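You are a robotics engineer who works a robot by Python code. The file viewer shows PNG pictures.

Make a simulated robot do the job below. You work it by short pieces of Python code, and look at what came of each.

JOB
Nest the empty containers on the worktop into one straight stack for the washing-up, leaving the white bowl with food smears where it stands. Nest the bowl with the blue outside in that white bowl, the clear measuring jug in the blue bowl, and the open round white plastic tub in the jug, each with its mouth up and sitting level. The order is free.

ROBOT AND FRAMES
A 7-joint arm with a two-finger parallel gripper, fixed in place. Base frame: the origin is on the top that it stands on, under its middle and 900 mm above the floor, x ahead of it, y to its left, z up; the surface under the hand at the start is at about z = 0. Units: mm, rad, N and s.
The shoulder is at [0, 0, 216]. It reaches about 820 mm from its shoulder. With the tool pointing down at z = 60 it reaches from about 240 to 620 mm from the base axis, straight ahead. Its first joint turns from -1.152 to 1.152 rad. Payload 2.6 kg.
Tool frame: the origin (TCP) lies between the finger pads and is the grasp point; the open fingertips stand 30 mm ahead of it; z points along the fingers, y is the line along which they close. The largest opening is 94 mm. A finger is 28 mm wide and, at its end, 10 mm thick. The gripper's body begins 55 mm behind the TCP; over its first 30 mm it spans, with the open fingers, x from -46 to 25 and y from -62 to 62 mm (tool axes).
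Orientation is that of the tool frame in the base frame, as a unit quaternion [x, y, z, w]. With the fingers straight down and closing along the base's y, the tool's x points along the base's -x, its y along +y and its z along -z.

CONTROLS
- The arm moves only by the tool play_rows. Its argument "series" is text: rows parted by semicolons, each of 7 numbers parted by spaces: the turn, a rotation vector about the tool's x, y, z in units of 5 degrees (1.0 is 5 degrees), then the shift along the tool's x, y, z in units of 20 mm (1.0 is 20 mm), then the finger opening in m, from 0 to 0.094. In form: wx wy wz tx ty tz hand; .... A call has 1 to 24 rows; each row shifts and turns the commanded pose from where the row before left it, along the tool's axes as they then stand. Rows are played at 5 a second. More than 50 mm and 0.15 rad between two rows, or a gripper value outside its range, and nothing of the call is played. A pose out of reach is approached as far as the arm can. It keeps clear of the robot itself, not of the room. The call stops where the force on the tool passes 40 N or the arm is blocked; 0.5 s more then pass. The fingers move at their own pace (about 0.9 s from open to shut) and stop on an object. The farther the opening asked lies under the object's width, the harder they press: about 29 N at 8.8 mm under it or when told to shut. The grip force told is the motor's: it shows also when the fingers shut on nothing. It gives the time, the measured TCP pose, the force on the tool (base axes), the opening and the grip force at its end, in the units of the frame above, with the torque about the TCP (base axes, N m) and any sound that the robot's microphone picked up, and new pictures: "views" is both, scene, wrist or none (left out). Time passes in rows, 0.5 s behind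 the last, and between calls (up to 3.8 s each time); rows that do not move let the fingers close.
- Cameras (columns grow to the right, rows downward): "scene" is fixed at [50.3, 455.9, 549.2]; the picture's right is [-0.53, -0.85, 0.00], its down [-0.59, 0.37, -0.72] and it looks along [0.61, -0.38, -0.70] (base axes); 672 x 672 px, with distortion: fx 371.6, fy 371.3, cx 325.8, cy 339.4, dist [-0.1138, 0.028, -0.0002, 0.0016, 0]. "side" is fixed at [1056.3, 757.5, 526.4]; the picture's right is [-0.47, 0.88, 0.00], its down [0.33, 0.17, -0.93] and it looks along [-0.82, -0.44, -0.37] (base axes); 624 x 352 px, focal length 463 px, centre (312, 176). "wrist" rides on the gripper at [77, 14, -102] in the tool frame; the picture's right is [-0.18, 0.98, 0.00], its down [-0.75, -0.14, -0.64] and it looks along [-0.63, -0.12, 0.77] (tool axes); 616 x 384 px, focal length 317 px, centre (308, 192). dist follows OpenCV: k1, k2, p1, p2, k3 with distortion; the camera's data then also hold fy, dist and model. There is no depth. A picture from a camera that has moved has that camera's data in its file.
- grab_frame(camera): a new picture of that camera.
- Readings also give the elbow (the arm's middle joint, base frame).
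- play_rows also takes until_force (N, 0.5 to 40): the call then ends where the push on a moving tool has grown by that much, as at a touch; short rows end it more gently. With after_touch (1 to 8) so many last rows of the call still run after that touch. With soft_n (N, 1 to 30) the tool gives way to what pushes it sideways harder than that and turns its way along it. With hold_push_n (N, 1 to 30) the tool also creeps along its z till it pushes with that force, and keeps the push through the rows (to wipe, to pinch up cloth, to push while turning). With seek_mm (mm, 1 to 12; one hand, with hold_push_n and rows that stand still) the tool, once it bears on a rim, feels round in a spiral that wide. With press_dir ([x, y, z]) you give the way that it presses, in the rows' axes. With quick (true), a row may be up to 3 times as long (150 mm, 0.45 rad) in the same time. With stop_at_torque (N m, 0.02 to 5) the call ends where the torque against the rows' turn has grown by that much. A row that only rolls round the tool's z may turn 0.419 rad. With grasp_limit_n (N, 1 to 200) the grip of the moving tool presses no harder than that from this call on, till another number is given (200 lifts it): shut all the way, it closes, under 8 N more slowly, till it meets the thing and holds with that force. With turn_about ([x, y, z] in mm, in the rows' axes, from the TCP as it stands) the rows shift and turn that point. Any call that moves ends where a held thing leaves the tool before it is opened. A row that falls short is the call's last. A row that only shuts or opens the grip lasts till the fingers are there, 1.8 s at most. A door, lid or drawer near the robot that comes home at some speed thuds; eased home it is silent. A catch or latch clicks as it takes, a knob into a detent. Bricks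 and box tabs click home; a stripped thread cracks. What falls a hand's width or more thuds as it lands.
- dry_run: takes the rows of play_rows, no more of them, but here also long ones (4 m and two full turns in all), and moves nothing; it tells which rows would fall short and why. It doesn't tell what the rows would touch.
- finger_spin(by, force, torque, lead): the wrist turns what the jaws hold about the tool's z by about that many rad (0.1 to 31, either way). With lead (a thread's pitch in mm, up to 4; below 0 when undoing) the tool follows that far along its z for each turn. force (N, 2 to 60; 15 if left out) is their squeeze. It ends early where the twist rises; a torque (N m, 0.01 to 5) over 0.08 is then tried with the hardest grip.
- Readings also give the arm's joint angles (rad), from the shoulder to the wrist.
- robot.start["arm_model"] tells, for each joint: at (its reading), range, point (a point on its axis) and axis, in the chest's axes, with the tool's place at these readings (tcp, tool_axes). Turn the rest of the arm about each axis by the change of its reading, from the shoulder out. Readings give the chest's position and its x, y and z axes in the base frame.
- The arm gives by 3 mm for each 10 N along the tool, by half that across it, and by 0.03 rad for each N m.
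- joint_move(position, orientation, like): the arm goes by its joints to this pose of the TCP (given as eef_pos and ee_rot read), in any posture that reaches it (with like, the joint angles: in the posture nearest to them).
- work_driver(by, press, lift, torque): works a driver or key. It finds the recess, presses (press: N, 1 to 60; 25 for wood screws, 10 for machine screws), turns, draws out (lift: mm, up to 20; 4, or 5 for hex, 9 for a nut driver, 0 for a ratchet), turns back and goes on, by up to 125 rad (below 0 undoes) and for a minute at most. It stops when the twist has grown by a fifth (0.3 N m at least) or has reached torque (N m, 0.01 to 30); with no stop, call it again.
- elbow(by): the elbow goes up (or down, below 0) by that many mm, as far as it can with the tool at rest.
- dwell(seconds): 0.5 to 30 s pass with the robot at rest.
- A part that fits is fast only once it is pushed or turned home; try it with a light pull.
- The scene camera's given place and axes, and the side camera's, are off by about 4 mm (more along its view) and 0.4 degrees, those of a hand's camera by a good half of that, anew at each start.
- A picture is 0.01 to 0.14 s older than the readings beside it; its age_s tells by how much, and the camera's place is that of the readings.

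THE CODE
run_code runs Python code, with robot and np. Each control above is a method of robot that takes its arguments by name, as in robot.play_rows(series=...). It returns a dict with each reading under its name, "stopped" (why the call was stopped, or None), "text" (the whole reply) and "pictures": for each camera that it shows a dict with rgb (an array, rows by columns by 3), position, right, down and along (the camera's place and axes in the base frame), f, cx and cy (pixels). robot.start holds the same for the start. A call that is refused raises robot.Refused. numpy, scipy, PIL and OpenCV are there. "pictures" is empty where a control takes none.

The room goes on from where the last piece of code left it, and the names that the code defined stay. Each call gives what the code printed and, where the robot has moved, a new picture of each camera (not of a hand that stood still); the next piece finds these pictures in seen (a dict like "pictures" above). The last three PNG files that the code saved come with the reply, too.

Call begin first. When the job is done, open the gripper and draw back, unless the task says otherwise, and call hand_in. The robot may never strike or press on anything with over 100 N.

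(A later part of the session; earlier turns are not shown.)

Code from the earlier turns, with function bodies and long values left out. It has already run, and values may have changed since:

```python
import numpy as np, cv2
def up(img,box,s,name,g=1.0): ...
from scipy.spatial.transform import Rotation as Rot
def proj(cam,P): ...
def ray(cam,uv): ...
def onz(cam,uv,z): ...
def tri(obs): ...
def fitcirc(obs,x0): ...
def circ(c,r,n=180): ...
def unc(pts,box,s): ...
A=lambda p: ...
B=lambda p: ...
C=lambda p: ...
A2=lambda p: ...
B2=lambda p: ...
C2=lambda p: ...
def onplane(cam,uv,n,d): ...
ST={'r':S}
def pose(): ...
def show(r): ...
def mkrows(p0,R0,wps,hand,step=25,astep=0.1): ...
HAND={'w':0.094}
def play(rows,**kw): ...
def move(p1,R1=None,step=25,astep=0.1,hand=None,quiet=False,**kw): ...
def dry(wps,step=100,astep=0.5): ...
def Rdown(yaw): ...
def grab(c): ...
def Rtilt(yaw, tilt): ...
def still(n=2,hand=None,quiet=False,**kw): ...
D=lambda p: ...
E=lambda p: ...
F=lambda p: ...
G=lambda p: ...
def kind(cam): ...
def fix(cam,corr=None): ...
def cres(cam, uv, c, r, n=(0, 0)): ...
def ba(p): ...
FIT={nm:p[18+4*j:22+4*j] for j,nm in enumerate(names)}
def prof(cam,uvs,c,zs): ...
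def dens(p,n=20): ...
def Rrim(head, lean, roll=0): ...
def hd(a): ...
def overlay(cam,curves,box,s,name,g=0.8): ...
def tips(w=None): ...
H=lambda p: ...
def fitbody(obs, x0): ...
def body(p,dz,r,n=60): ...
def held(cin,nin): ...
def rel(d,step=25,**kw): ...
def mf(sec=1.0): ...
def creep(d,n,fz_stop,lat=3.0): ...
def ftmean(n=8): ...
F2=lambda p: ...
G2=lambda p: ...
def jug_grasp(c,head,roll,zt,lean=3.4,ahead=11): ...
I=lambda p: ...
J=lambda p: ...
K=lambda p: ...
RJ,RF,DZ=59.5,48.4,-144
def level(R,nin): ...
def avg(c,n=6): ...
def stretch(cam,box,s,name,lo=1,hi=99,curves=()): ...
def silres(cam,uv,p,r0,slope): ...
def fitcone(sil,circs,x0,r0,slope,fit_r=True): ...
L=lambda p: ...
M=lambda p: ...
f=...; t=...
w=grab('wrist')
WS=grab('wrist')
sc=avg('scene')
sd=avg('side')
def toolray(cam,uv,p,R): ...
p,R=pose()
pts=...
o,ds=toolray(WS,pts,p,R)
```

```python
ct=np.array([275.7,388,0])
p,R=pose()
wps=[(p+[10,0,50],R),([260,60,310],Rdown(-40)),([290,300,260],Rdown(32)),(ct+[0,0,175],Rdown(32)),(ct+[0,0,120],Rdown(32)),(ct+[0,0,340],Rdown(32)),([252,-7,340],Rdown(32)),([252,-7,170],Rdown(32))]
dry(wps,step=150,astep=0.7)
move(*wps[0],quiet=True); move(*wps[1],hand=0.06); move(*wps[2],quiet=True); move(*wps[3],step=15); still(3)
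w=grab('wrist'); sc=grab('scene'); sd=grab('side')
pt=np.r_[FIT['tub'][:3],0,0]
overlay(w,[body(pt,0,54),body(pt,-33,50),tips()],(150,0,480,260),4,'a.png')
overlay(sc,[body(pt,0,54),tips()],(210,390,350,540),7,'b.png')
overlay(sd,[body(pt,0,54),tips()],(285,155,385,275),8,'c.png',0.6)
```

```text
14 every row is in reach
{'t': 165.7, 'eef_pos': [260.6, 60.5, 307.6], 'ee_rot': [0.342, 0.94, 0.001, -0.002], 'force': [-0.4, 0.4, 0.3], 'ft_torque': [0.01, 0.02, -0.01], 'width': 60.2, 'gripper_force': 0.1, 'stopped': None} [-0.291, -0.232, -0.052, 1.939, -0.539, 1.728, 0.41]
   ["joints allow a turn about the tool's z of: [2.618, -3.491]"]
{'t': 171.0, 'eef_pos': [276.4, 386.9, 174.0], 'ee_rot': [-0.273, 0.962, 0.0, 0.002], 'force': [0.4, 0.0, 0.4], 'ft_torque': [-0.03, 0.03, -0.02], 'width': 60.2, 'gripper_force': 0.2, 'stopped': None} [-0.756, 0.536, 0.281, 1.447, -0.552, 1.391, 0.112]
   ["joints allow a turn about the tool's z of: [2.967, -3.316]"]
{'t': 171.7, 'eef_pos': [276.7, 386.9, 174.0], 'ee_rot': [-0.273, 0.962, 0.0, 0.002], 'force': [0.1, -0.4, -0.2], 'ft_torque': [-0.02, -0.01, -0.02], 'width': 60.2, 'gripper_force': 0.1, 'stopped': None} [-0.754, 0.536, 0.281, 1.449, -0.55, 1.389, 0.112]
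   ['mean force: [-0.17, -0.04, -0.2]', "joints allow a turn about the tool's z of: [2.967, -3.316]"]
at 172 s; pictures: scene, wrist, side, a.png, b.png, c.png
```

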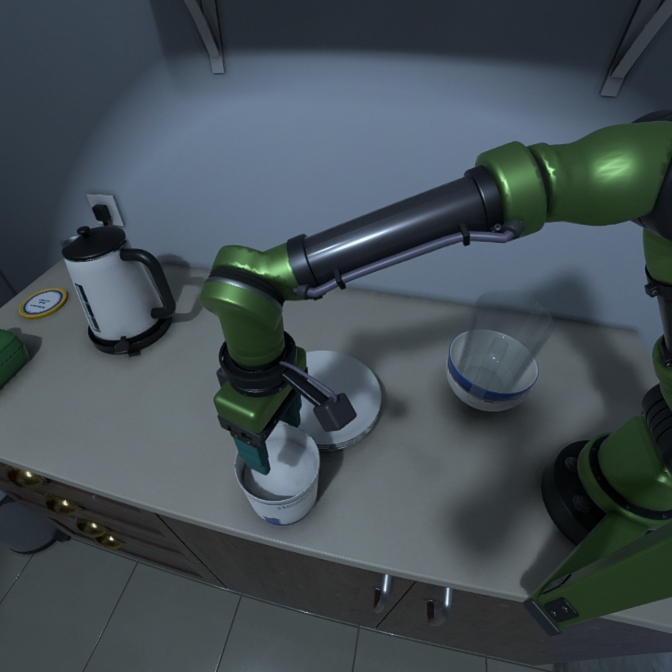

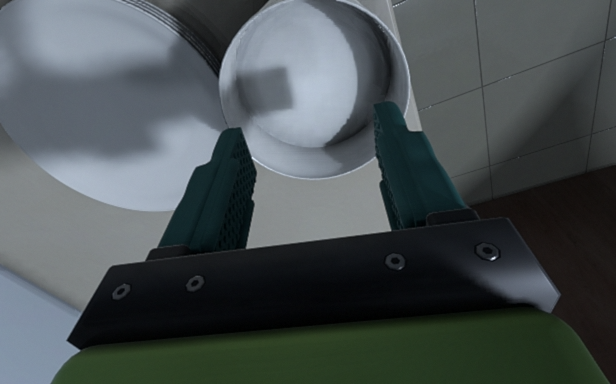

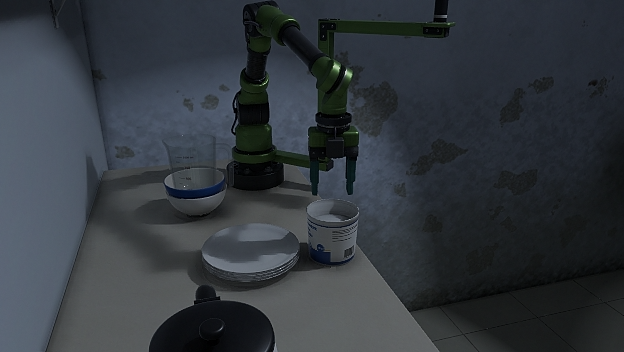

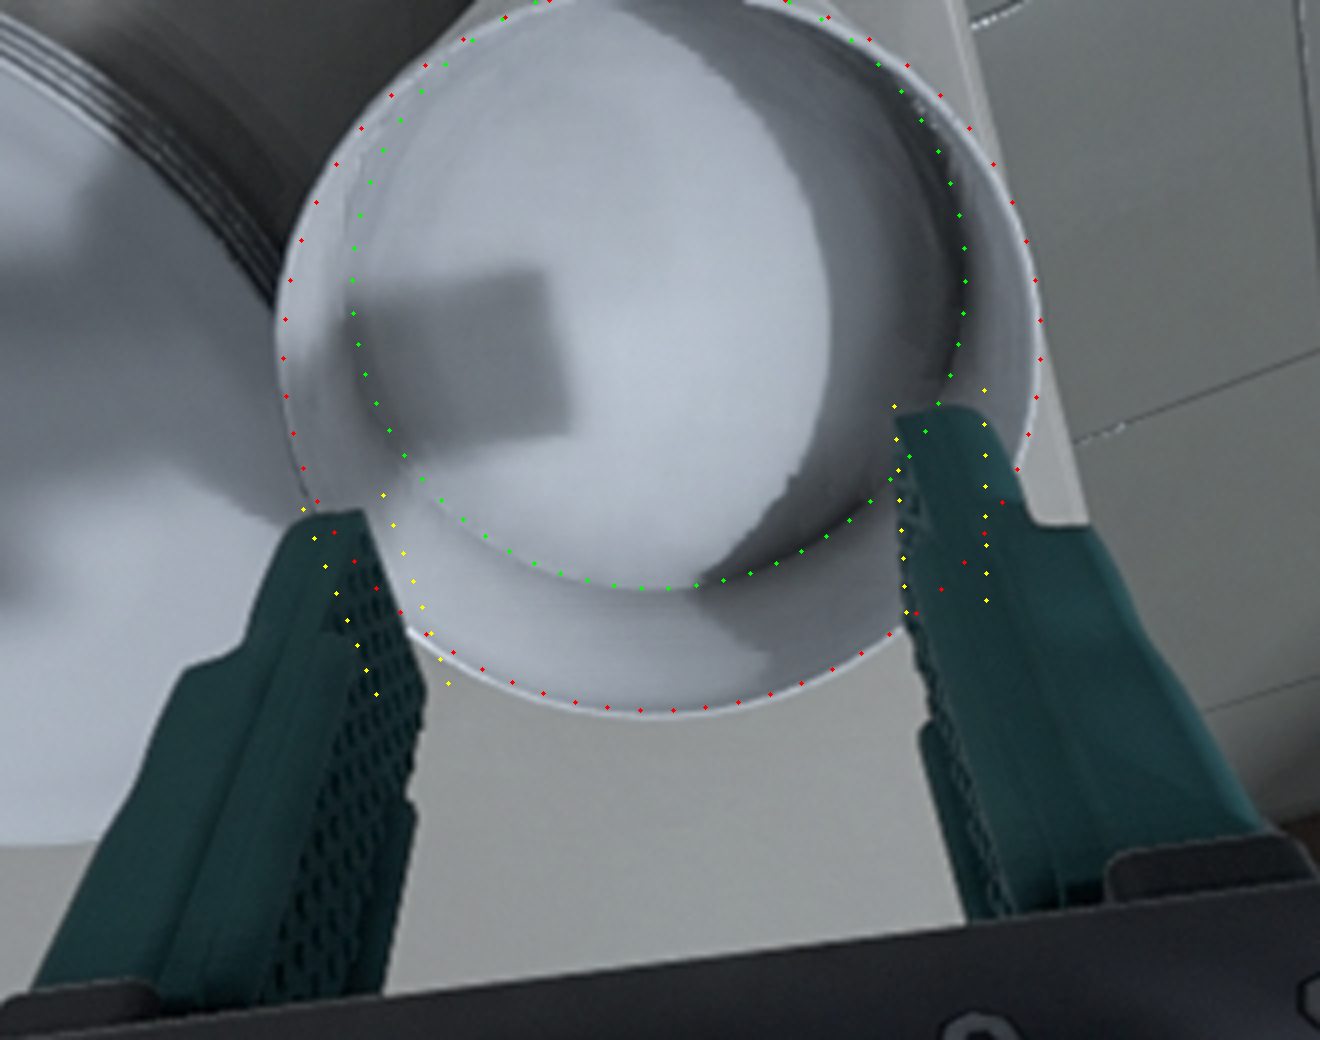

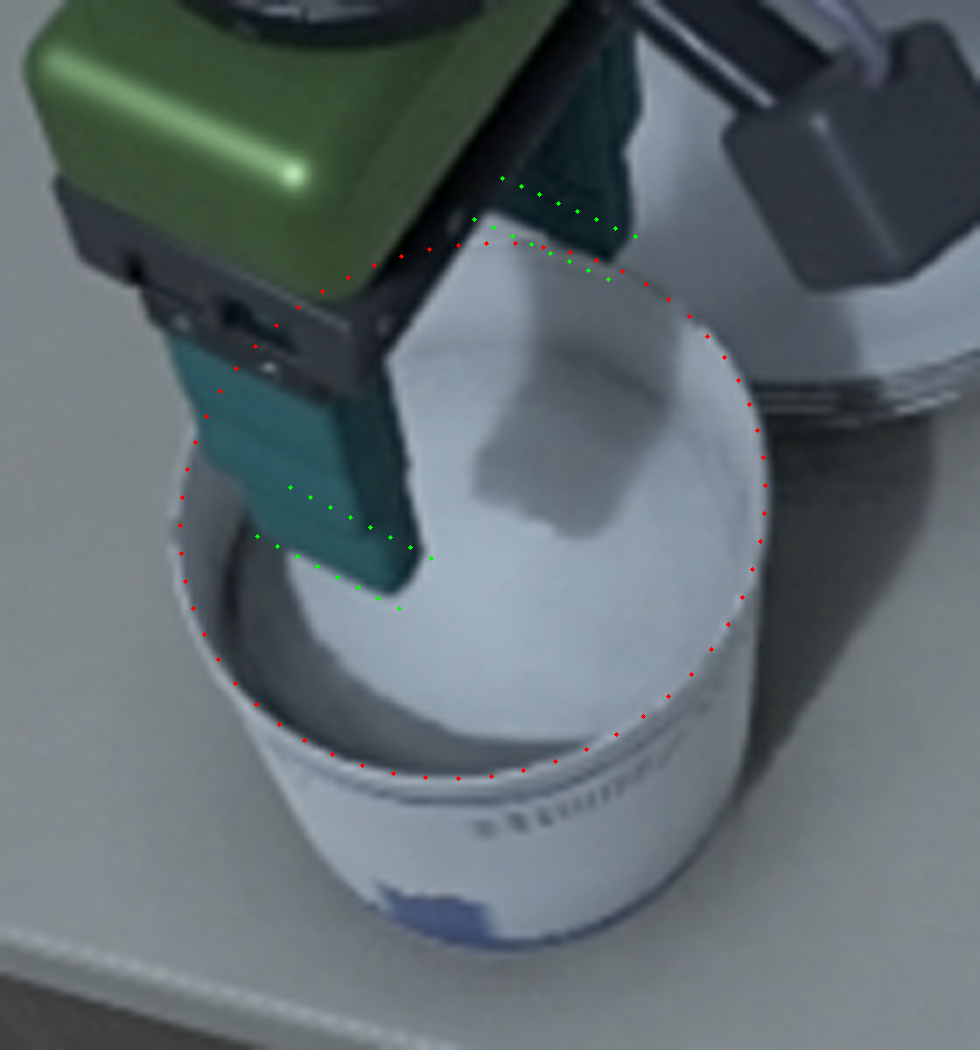

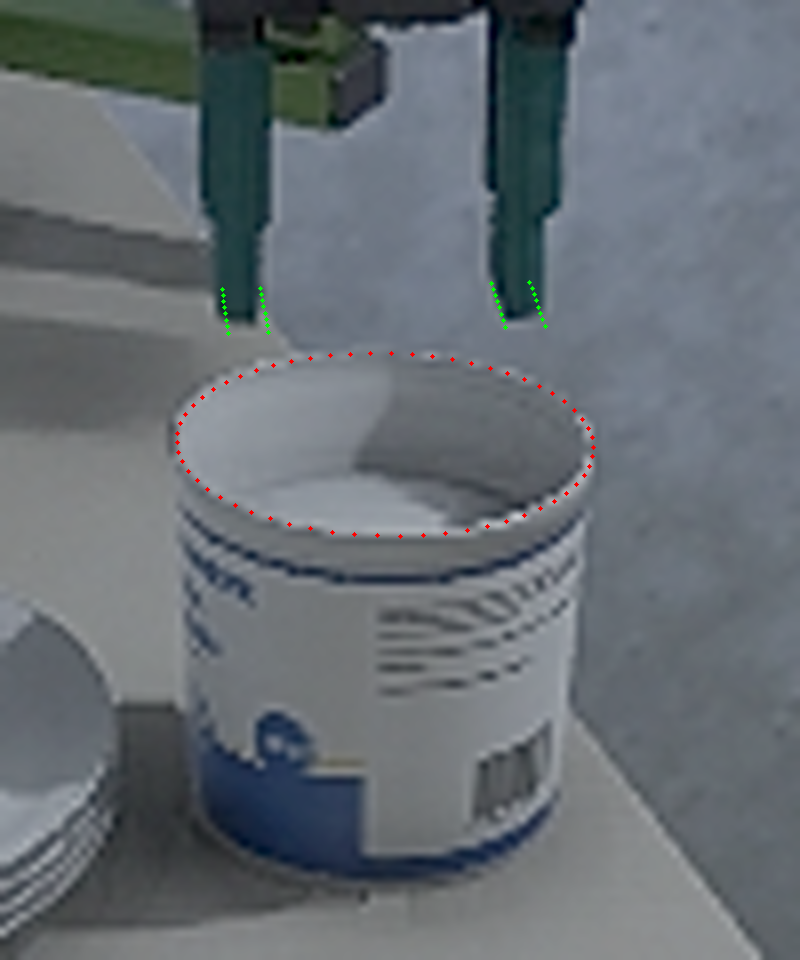

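```python
move(ct+[0,0,118],Rdown(32),step=6,until_force=3); still(2)
for wd in (0.068,0.072,0.076,0.080,0.084):
    still(3,hand=wd,quiet=True); r=still(3,quiet=True); print(wd,r['width'],r['gripper_force'],r['text'].split('mean force: ')[1].split('\n')[0],r['ft_torque'])
    if abs(r['gripper_force'])>8: break
w=grab('wrist'); sd=grab('side')
up(w['rgb'],(130,0,500,260),3.5,'a.png',0.8)
overlay(sd,[body(pt,0,54),tips()],(285,155,385,275),8,'c.png',0.6)
```

```text
{'t': 174.3, 'eef_pos': [275.8, 387.6, 119.1], 'ee_rot': [-0.276, 0.961, 0.0, 0.002], 'force': [0.2, -0.3, 0.0], 'ft_torque': [0.01, -0.02, 0.05], 'width': 60.2, 'gripper_force': 0.1, 'stopped': None} [-0.757, 0.607, 0.278, 1.525, -0.518, 1.211, 0.19]
   ["joints allow a turn about the tool's z of: [2.967, -3.491]"]
{'t': 174.8, 'eef_pos': [275.9, 387.7, 119.3], 'ee_rot': [-0.276, 0.961, 0.0, 0.002], 'force': [0.5, -0.6, 0.0], 'ft_torque': [-0.03, 0.0, 0.02], 'width': 60.2, 'gripper_force': 0.1, 'stopped': None} [-0.757, 0.607, 0.278, 1.525, -0.518, 1.211, 0.19]
   ['mean force: [-0.17, 0.48, 0.02]', "joints allow a turn about the tool's z of: [2.967, -3.491]"]
0.068 68.4 0.2 [-0.43, 0.1, -0.09] [-0.01, 0.0, 0.02]
0.072 72.3 0.0 [0.03, -0.15, -0.05] [0.01, 0.0, -0.01]
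0.076 76.3 0.0 [-0.09, 0.24, 0.22] [0.0, 0.02, 0.03]
0.08 77.6 0.1 [-0.37, 0.35, -0.15] [0.0, 0.02, 0.03]
0.084 79.0 0.1 [0.16, 0.3, -0.29] [-0.03, -0.01, -0.01]
at 188 s; pictures: scene, wrist, side, a.png, c.png
```

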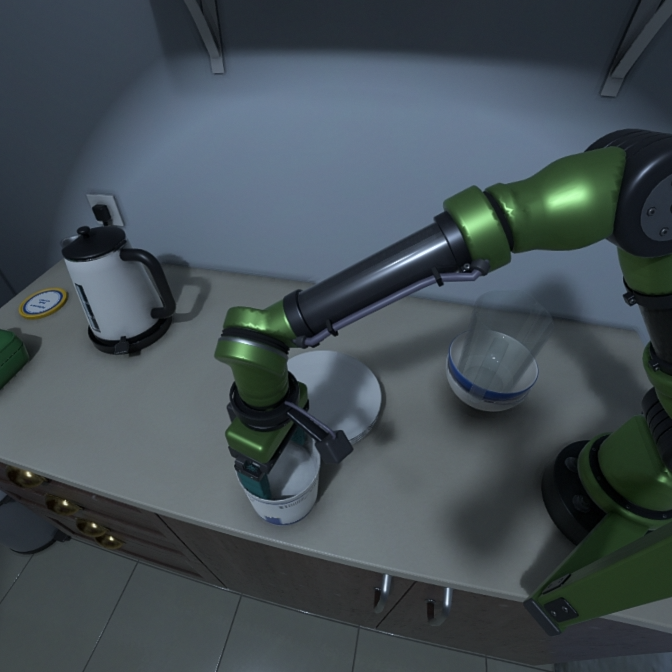

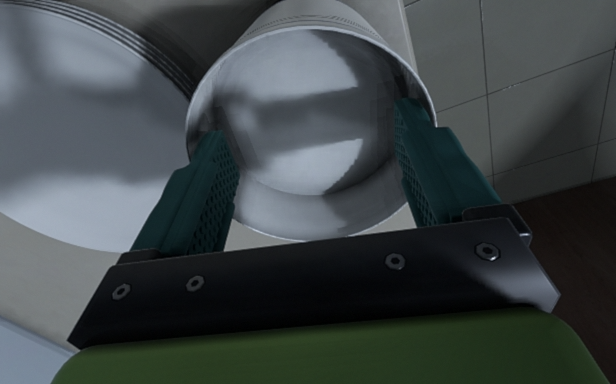

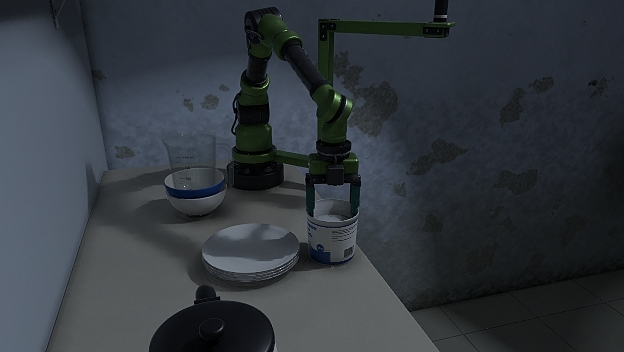

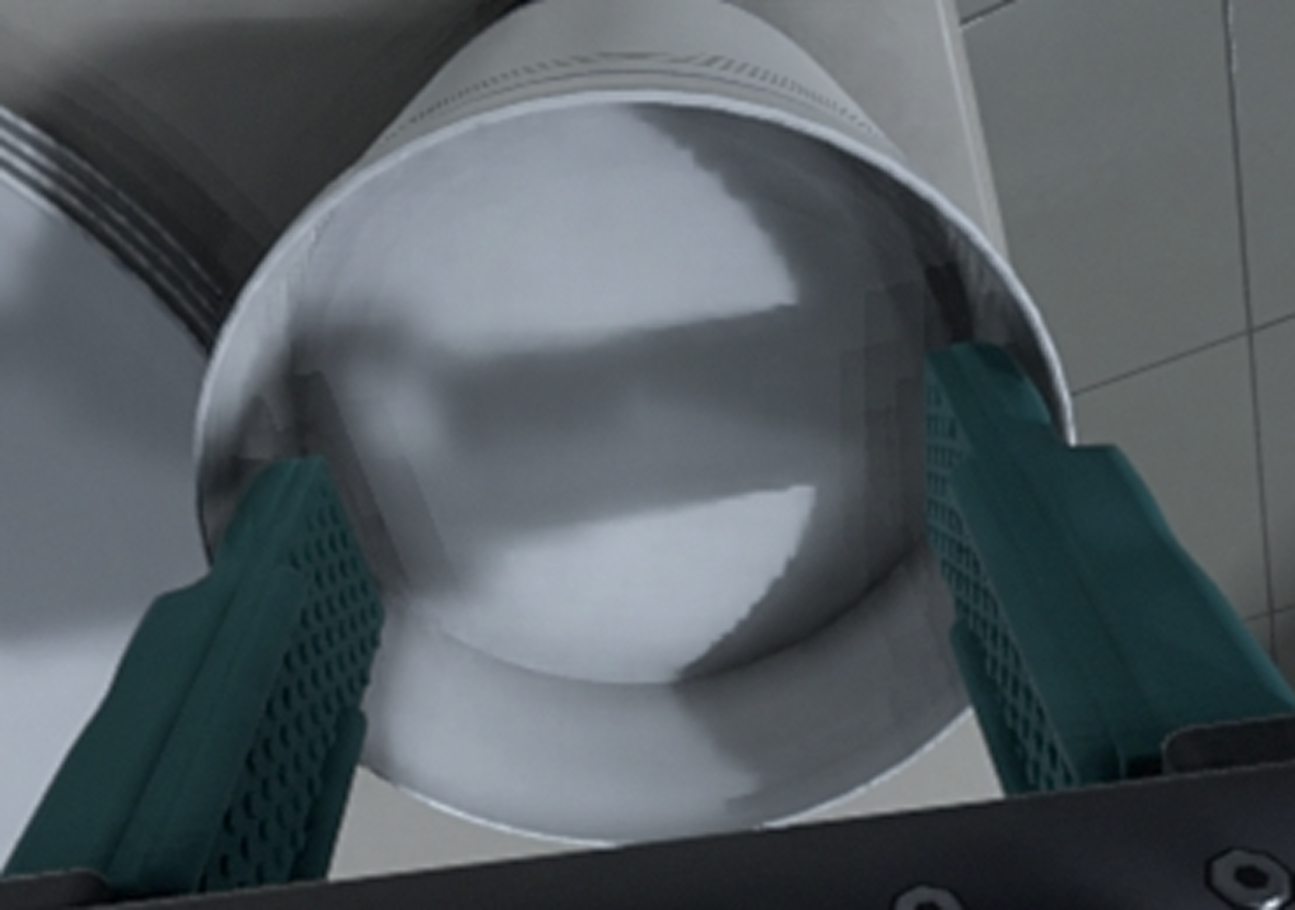

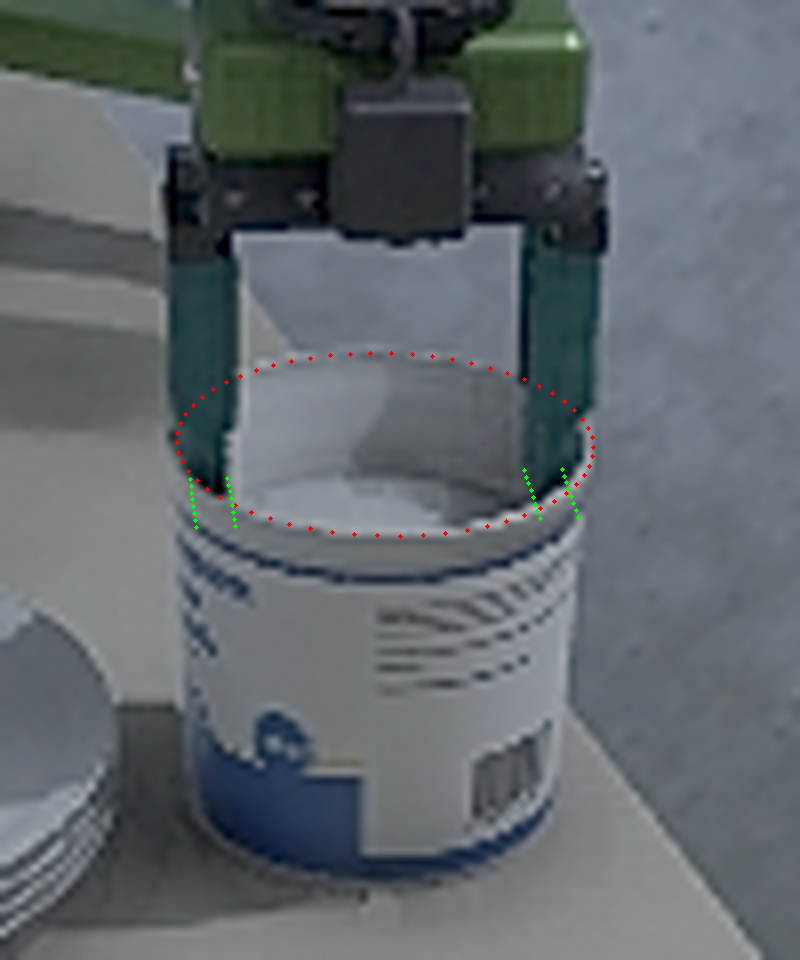

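```python
print(ftmean(4)); s0=avg('side',3); w0=grab('wrist')
rel([0,0,8],step=2); print(ftmean(6))
w=grab('wrist'); sd=avg('side',3)
up(w['rgb'],(130,0,500,260),3.5,'a.png',0.8)
overlay(sd,[body(pt,0,54),tips()],(285,155,385,275),8,'c.png',0.6)
```

```text
(array([-0.15, -0.05, -0.11]), array([ 0.01 , -0.01 , -0.008]))
{'t': 190.6, 'eef_pos': [274.9, 387.9, 129.4], 'ee_rot': [-0.276, 0.961, 0.0, 0.002], 'force': [0.6, -0.3, -0.1], 'ft_torque': [-0.02, -0.01, -0.03], 'width': 79.0, 'gripper_force': 0.1, 'stopped': None} [-0.757, 0.595, 0.278, 1.515, -0.522, 1.239, 0.176]
   ["joints allow a turn about the tool's z of: [2.967, -3.491]"]
(array([ 0.02, -0.11, -0.46]), array([-0.007, -0.008, -0.007]))
at 194 s; pictures: scene, wrist, side, a.png, c.png
```

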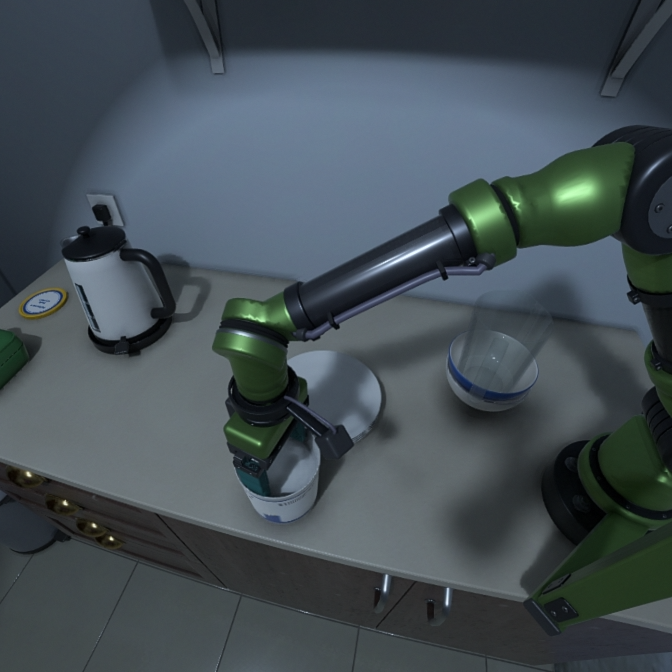

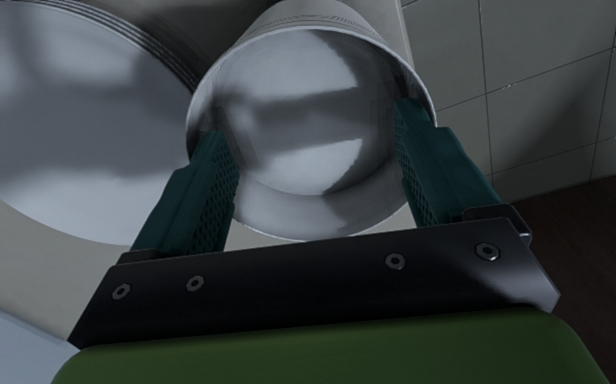

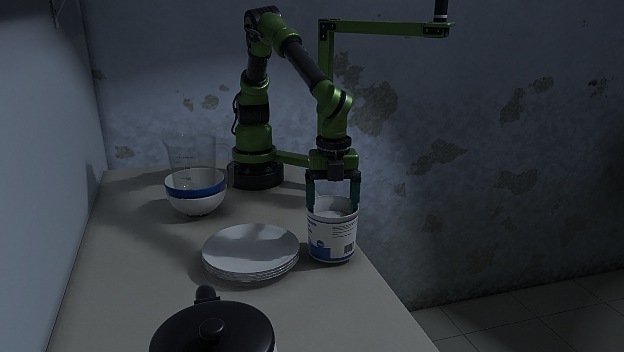

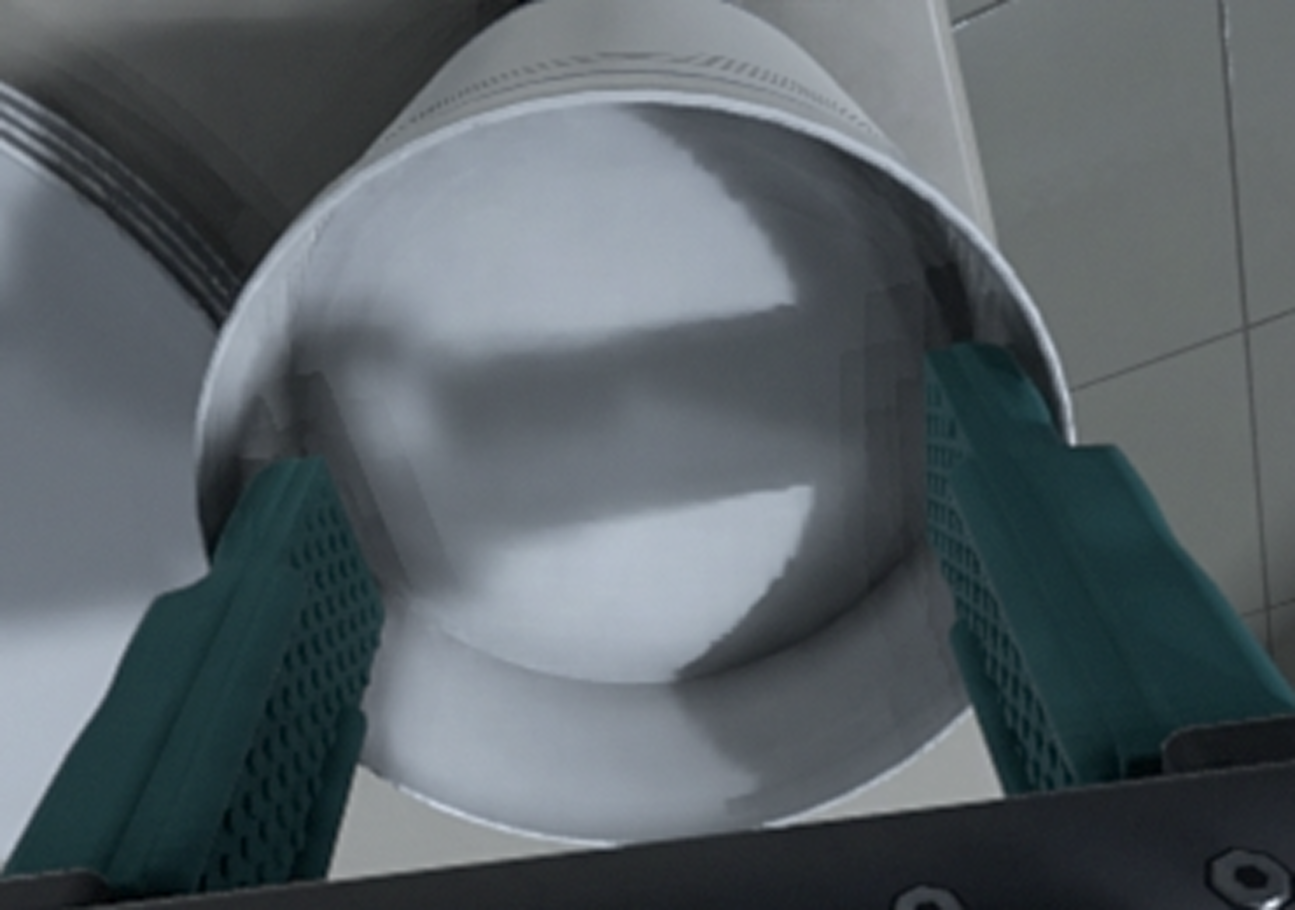

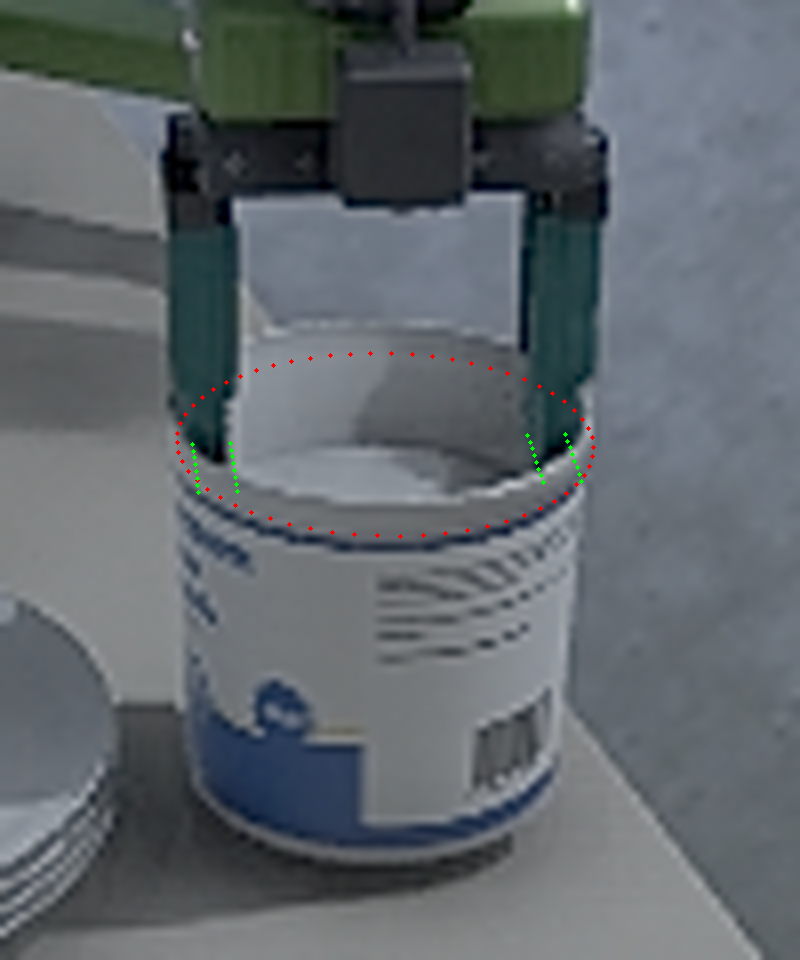

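```python
wa=avg('wrist',3); r=robot.dwell(seconds=12); ST['r']=r; show(r); wb=avg('wrist',3)
def shift(a,b,box):
    x0,y0,x1,y1=box; A_=a['rgb'][y0:y1,x0:x1].mean(2).astype(np.float32); B_=b['rgb'][y0:y1,x0:x1].mean(2).astype(np.float32)
    return cv2.phaseCorrelate(A_,B_,cv2.createHanningWindow(A_.shape[::-1],cv2.CV_32F))
print(shift(wa,wb,(250,5,380,60)), np.abs(wa['rgb']-wb['rgb'])[5:60,250:380].mean())
sh=shift(wa,wb,(250,5,380,60))[0]
if np.hypot(*sh)<0.5:
    p,R=pose(); cint=R.inv().apply([0,0,-13.3])
    move([285,370,220],Rdown(32),step=12); move([285,220,335],Rdown(32),step=14); move([252,-7,335],Rdown(32),step=14); still(3)
    w=grab('wrist'); sc=avg('scene'); sd=avg('side')
    up(w['rgb'],(130,0,500,260),3.5,'a.png',0.8)
    stretch(sc,(440,210,620,400),5.5,'b.png',8,99)
    stretch(sd,(135,60,265,200),8,'c.png',15,99)
```

```text
{'t': 205.7, 'eef_pos': [274.9, 387.9, 129.2], 'ee_rot': [-0.276, 0.961, 0.0, 0.002], 'force': [-0.1, 0.2, -1.0], 'ft_torque': [-0.01, -0.01, -0.01], 'width': 79.0, 'gripper_force': 0.1, 'stopped': None} [-0.757, 0.595, 0.278, 1.517, -0.522, 1.237, 0.176]
   ['mean force: [-0.08, 0.0, -0.38]']
((0.4662053329538196, 0.008433551714272625), 0.9710651261129497) 0.8868997668997667
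{'t': 207.6, 'eef_pos': [286.4, 369.0, 218.8], 'ee_rot': [-0.277, 0.961, 0.001, -0.004], 'force': [-0.6, 0.0, -0.3], 'ft_torque': [0.02, 0.01, 0.01], 'width': 79.0, 'gripper_force': 0.1, 'stopped': None} [-0.714, 0.476, 0.278, 1.398, -0.572, 1.536, -0.014]
   ["joints allow a turn about the tool's z of: [3.142, -3.142]"]
{'t': 210.9, 'eef_pos': [284.7, 223.3, 334.8], 'ee_rot': [-0.277, 0.961, -0.001, -0.001], 'force': [-0.6, 0.3, -0.6], 'ft_torque': [0.0, 0.04, -0.02], 'width': 79.0, 'gripper_force': 0.1, 'stopped': None} [-0.48, 0.075, 0.195, 1.548, -0.599, 1.841, -0.464]
   ["joints allow a turn about the tool's z of: [3.491, -2.443]"]
{'t': 214.6, 'eef_pos': [250.0, -8.9, 334.8], 'ee_rot': [-0.271, 0.962, 0.003, 0.002], 'force': [0.4, 0.0, -0.4], 'ft_torque': [-0.02, 0.03, -0.02], 'width': 79.0, 'gripper_force': 0.1, 'stopped': None} [-0.255, -0.297, -0.223, 1.902, -0.642, 1.847, -1.093]
   ["joints allow a turn about the tool's z of: [4.363, -2.094]"]
{'t': 215.3, 'eef_pos': [250.0, -8.9, 334.6], 'ee_rot': [-0.271, 0.962, 0.003, 0.002], 'force': [-0.5, 0.3, -1.5], 'ft_torque': [0.03, 0.0, 0.0], 'width': 79.0, 'gripper_force': 0.1, 'stopped': None} [-0.255, -0.295, -0.223, 1.902, -0.642, 1.845, -1.093]
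   ['mean force: [-0.03, -0.02, -0.34]', "joints allow a turn about the tool's z of: [4.363, -2.094]"]
at 215 s; pictures: scene, wrist, side, a.png, b.png, c.png
```

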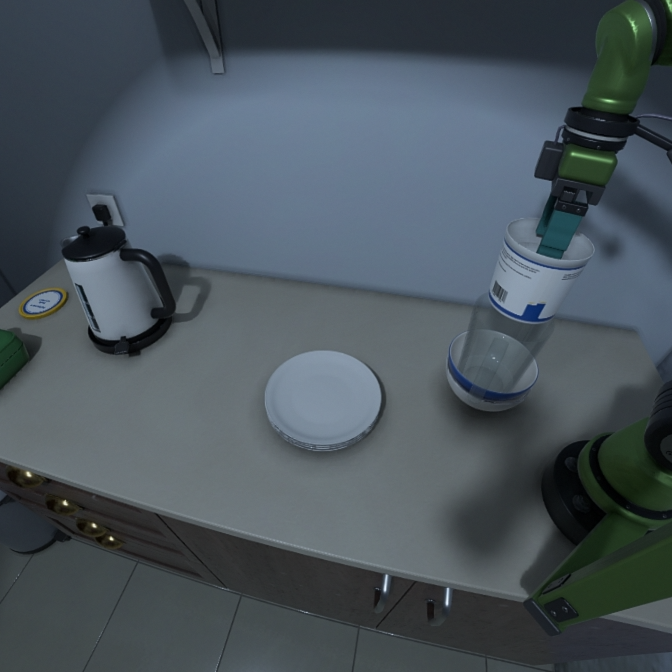

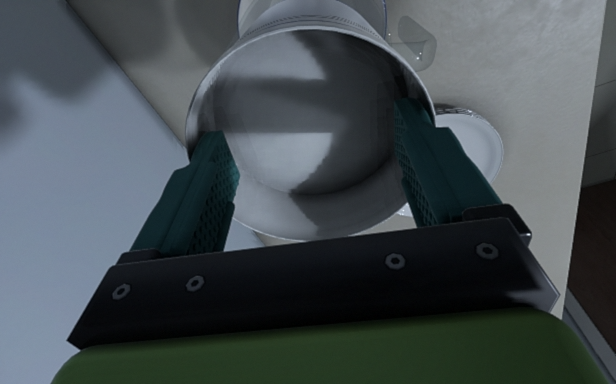

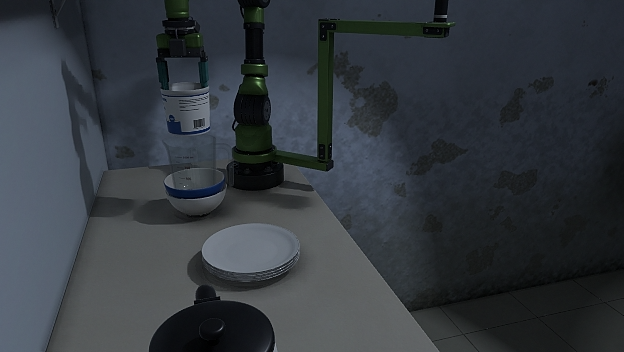

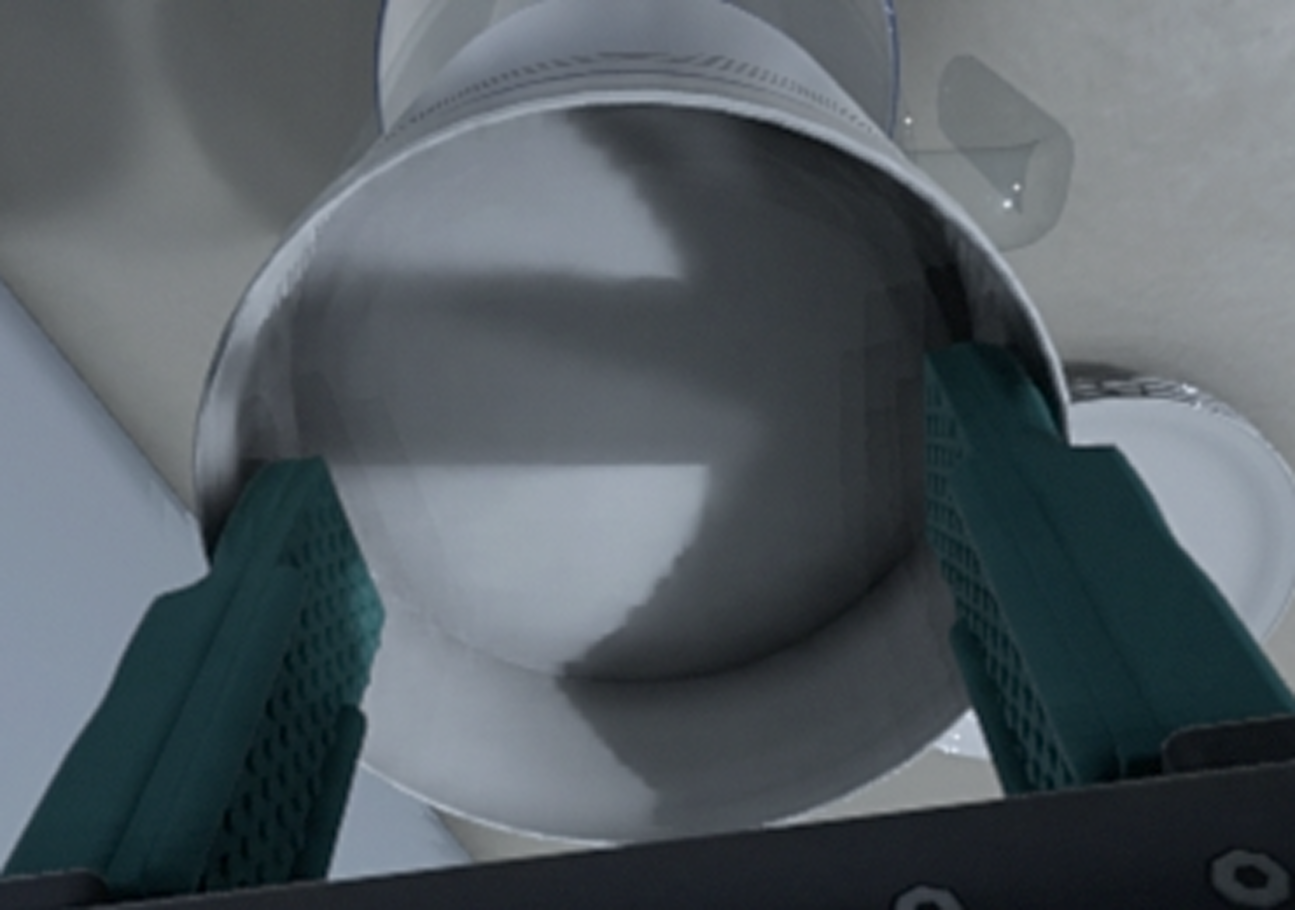

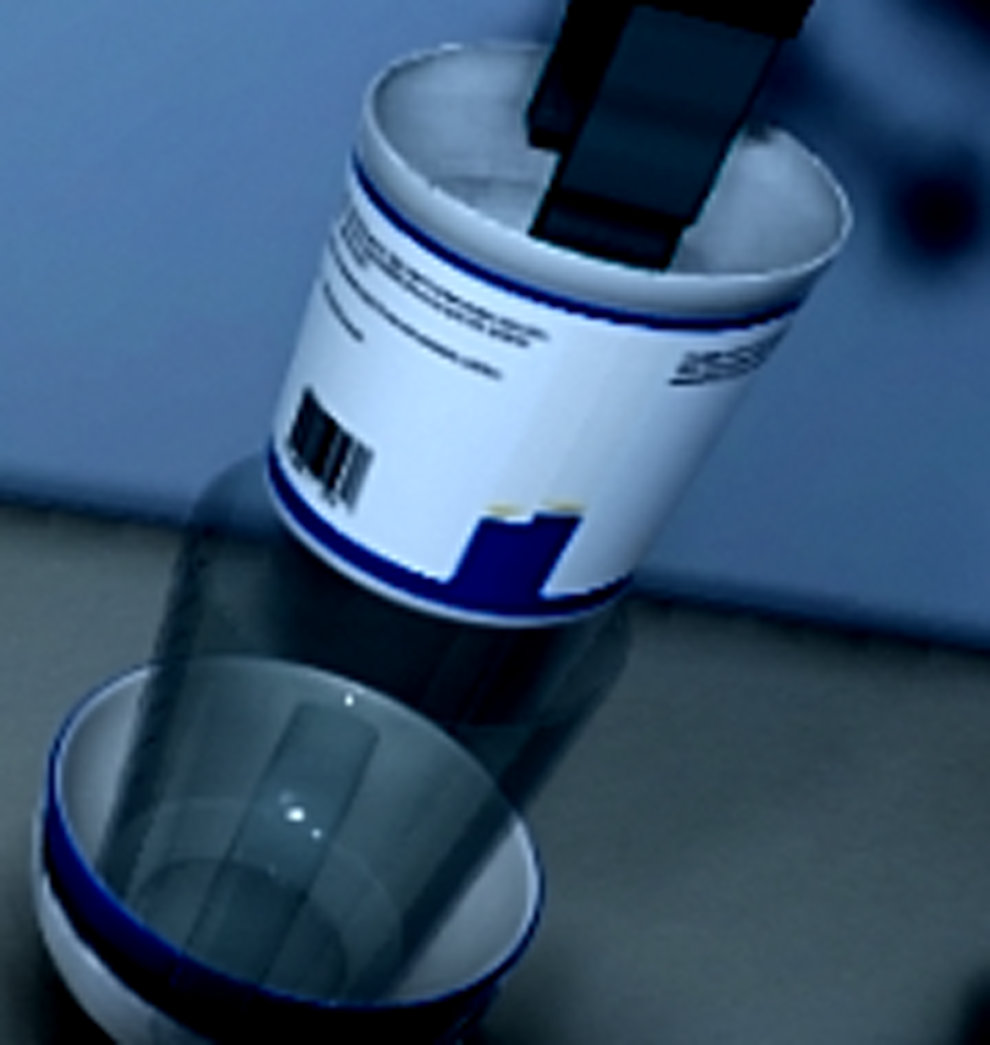

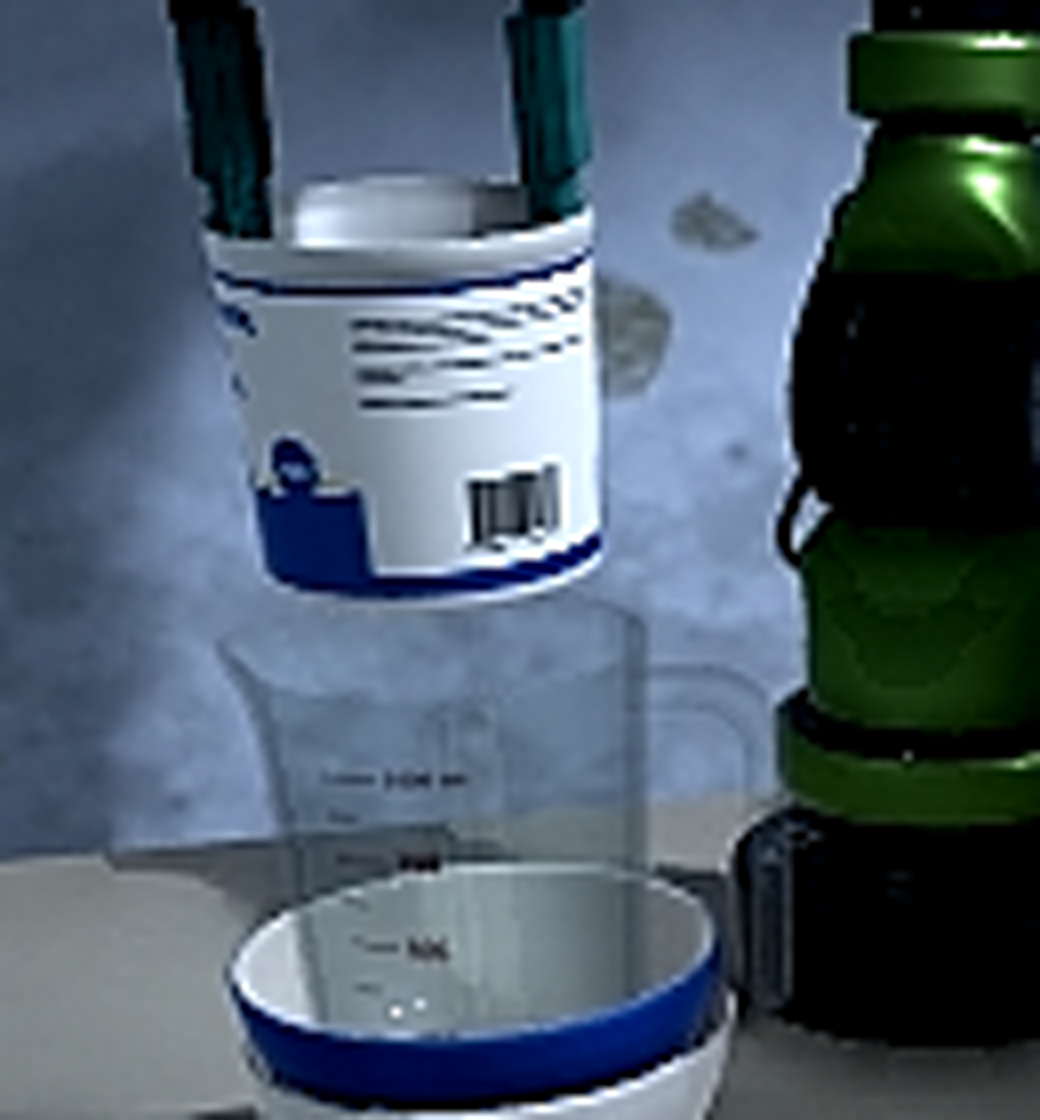

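```python
N_=lambda p:unc(p,(440,210),5.5); O=lambda p:unc(p,(135,60),8)
ptub=fitcone([(sc,N_([(352,155),(322,255),(295,350),(272,430),(810,292),(750,390),(695,480),(645,560)])),(sd,O([(210,270),(230,380),(248,470),(262,550),(597,260),(600,350),(602,450),(604,530)]))],
 [(sc,N_([(369,105),(395,65),(460,46),(530,48),(790,135),(835,180),(849,220),(820,260),(740,276),(620,258),(520,228),(435,188),(385,145)]),0,54),(sd,O([(300,250),(400,247),(500,236),(570,218),(400,177),(480,180)]),0,54)],np.array([250,-8,321,0,0]),54.5,0.05)
print('tub bottom',ptub[:3]-106*np.array([ptub[3],ptub[4],1]))
pjug2=fitcone([(sc,N_([(175,580),(160,650),(140,720),(102,860),(600,710),(525,820),(440,935),(410,980)])),(sd,O([(280,790),(295,870),(312,970),(648,660),(650,760),(651,860),(652,950)]))],
 [(sc,N_([(195,515),(240,465),(348,700),(470,722),(560,712),(630,640)]),0,59.3),(sc,N_([(160,805),(250,805),(330,845),(390,910)]),DZ,RF),(sd,O([(560,592),(625,612),(560,680),(360,697)]),0,59.3)],np.array([251,-6,193,0,0]),59.5,0.062)
```

```text
rim centre [251.4 -11.1 322.8] tilt deg [ 0.4 -0.3] dr 0.3 rms 0.36 144 below [250.3 -10.3 178.8]
tub bottom [250.57482074 -10.51572403 216.80256573]
rim centre [251.4  -7.7 192.4] tilt deg [-0.1 -0.3] dr -0.3 rms 0.54 144 below [251.5  -6.8  48.4]
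at 215 s; pictures: none, as the robot has not moved
```

```python
p,R=pose()
dR=Rot.from_euler('y',-0.5,degrees=True)
bot=np.array([250.6,-10.5,216.8]); pn=np.array([251.5,-7.3,203])+dR.apply(p-bot)
move(pn,dR*R,step=4,until_force=3); print(ftmean(3))
def down(dz,step=4,**kw):
    # straight along the jug's axis, from the commanded pose
    p,R=pose(); n=int(np.ceil(abs(dz)/step)); t=R.inv().apply(np.array([0.003,0.005,-1.0])*dz/n)/20
    return play(['0 0 0 %.4f %.4f %.4f %.4f'%(*t,HAND['w'])]*n,**kw)
for dz in (20,18,18):
    r=down(dz,until_force=3); print(r['eef_pos'],r['stopped'],ftmean(3))
w=grab('wrist'); sc=avg('scene'); sd=avg('side')
up(w['rgb'],(130,0,500,260),3.5,'a.png',0.8)
stretch(sc,(440,240,600,410),6.5,'b.png',8,99)
stretch(sd,(145,90,255,200),10,'c.png',15,99)
```

```text
{'t': 216.5, 'eef_pos': [250.7, -6.1, 319.4], 'ee_rot': [-0.272, 0.962, -0.001, 0.006], 'force': [0.1, -0.1, -0.2], 'ft_torque': [-0.01, 0.03, -0.01], 'width': 79.0, 'gripper_force': 0.1, 'stopped': None} [-0.255, -0.3, -0.215, 1.955, -0.611, 1.77, -1.045]
   ["joints allow a turn about the tool's z of: [4.538, -2.094]"]
(array([ 0.08,  0.17, -0.47]), array([ 0.   , -0.01 ,  0.003]))
[250.3, -6.0, 301.1] None (array([ 0.08,  0.08, -0.4 ]), array([ 0.007, -0.007, -0.007]))
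[251.9, -6.0, 280.9] None (array([ 0.15,  0.19, -0.21]), array([0.003, 0.007, 0.007]))
[252.1, -6.2, 264.6] None (array([-0.12, -0.11, -0.37]), array([ 0.017, -0.   ,  0.   ]))
at 227 s; pictures: scene, wrist, side, a.png, b.png, c.png
```

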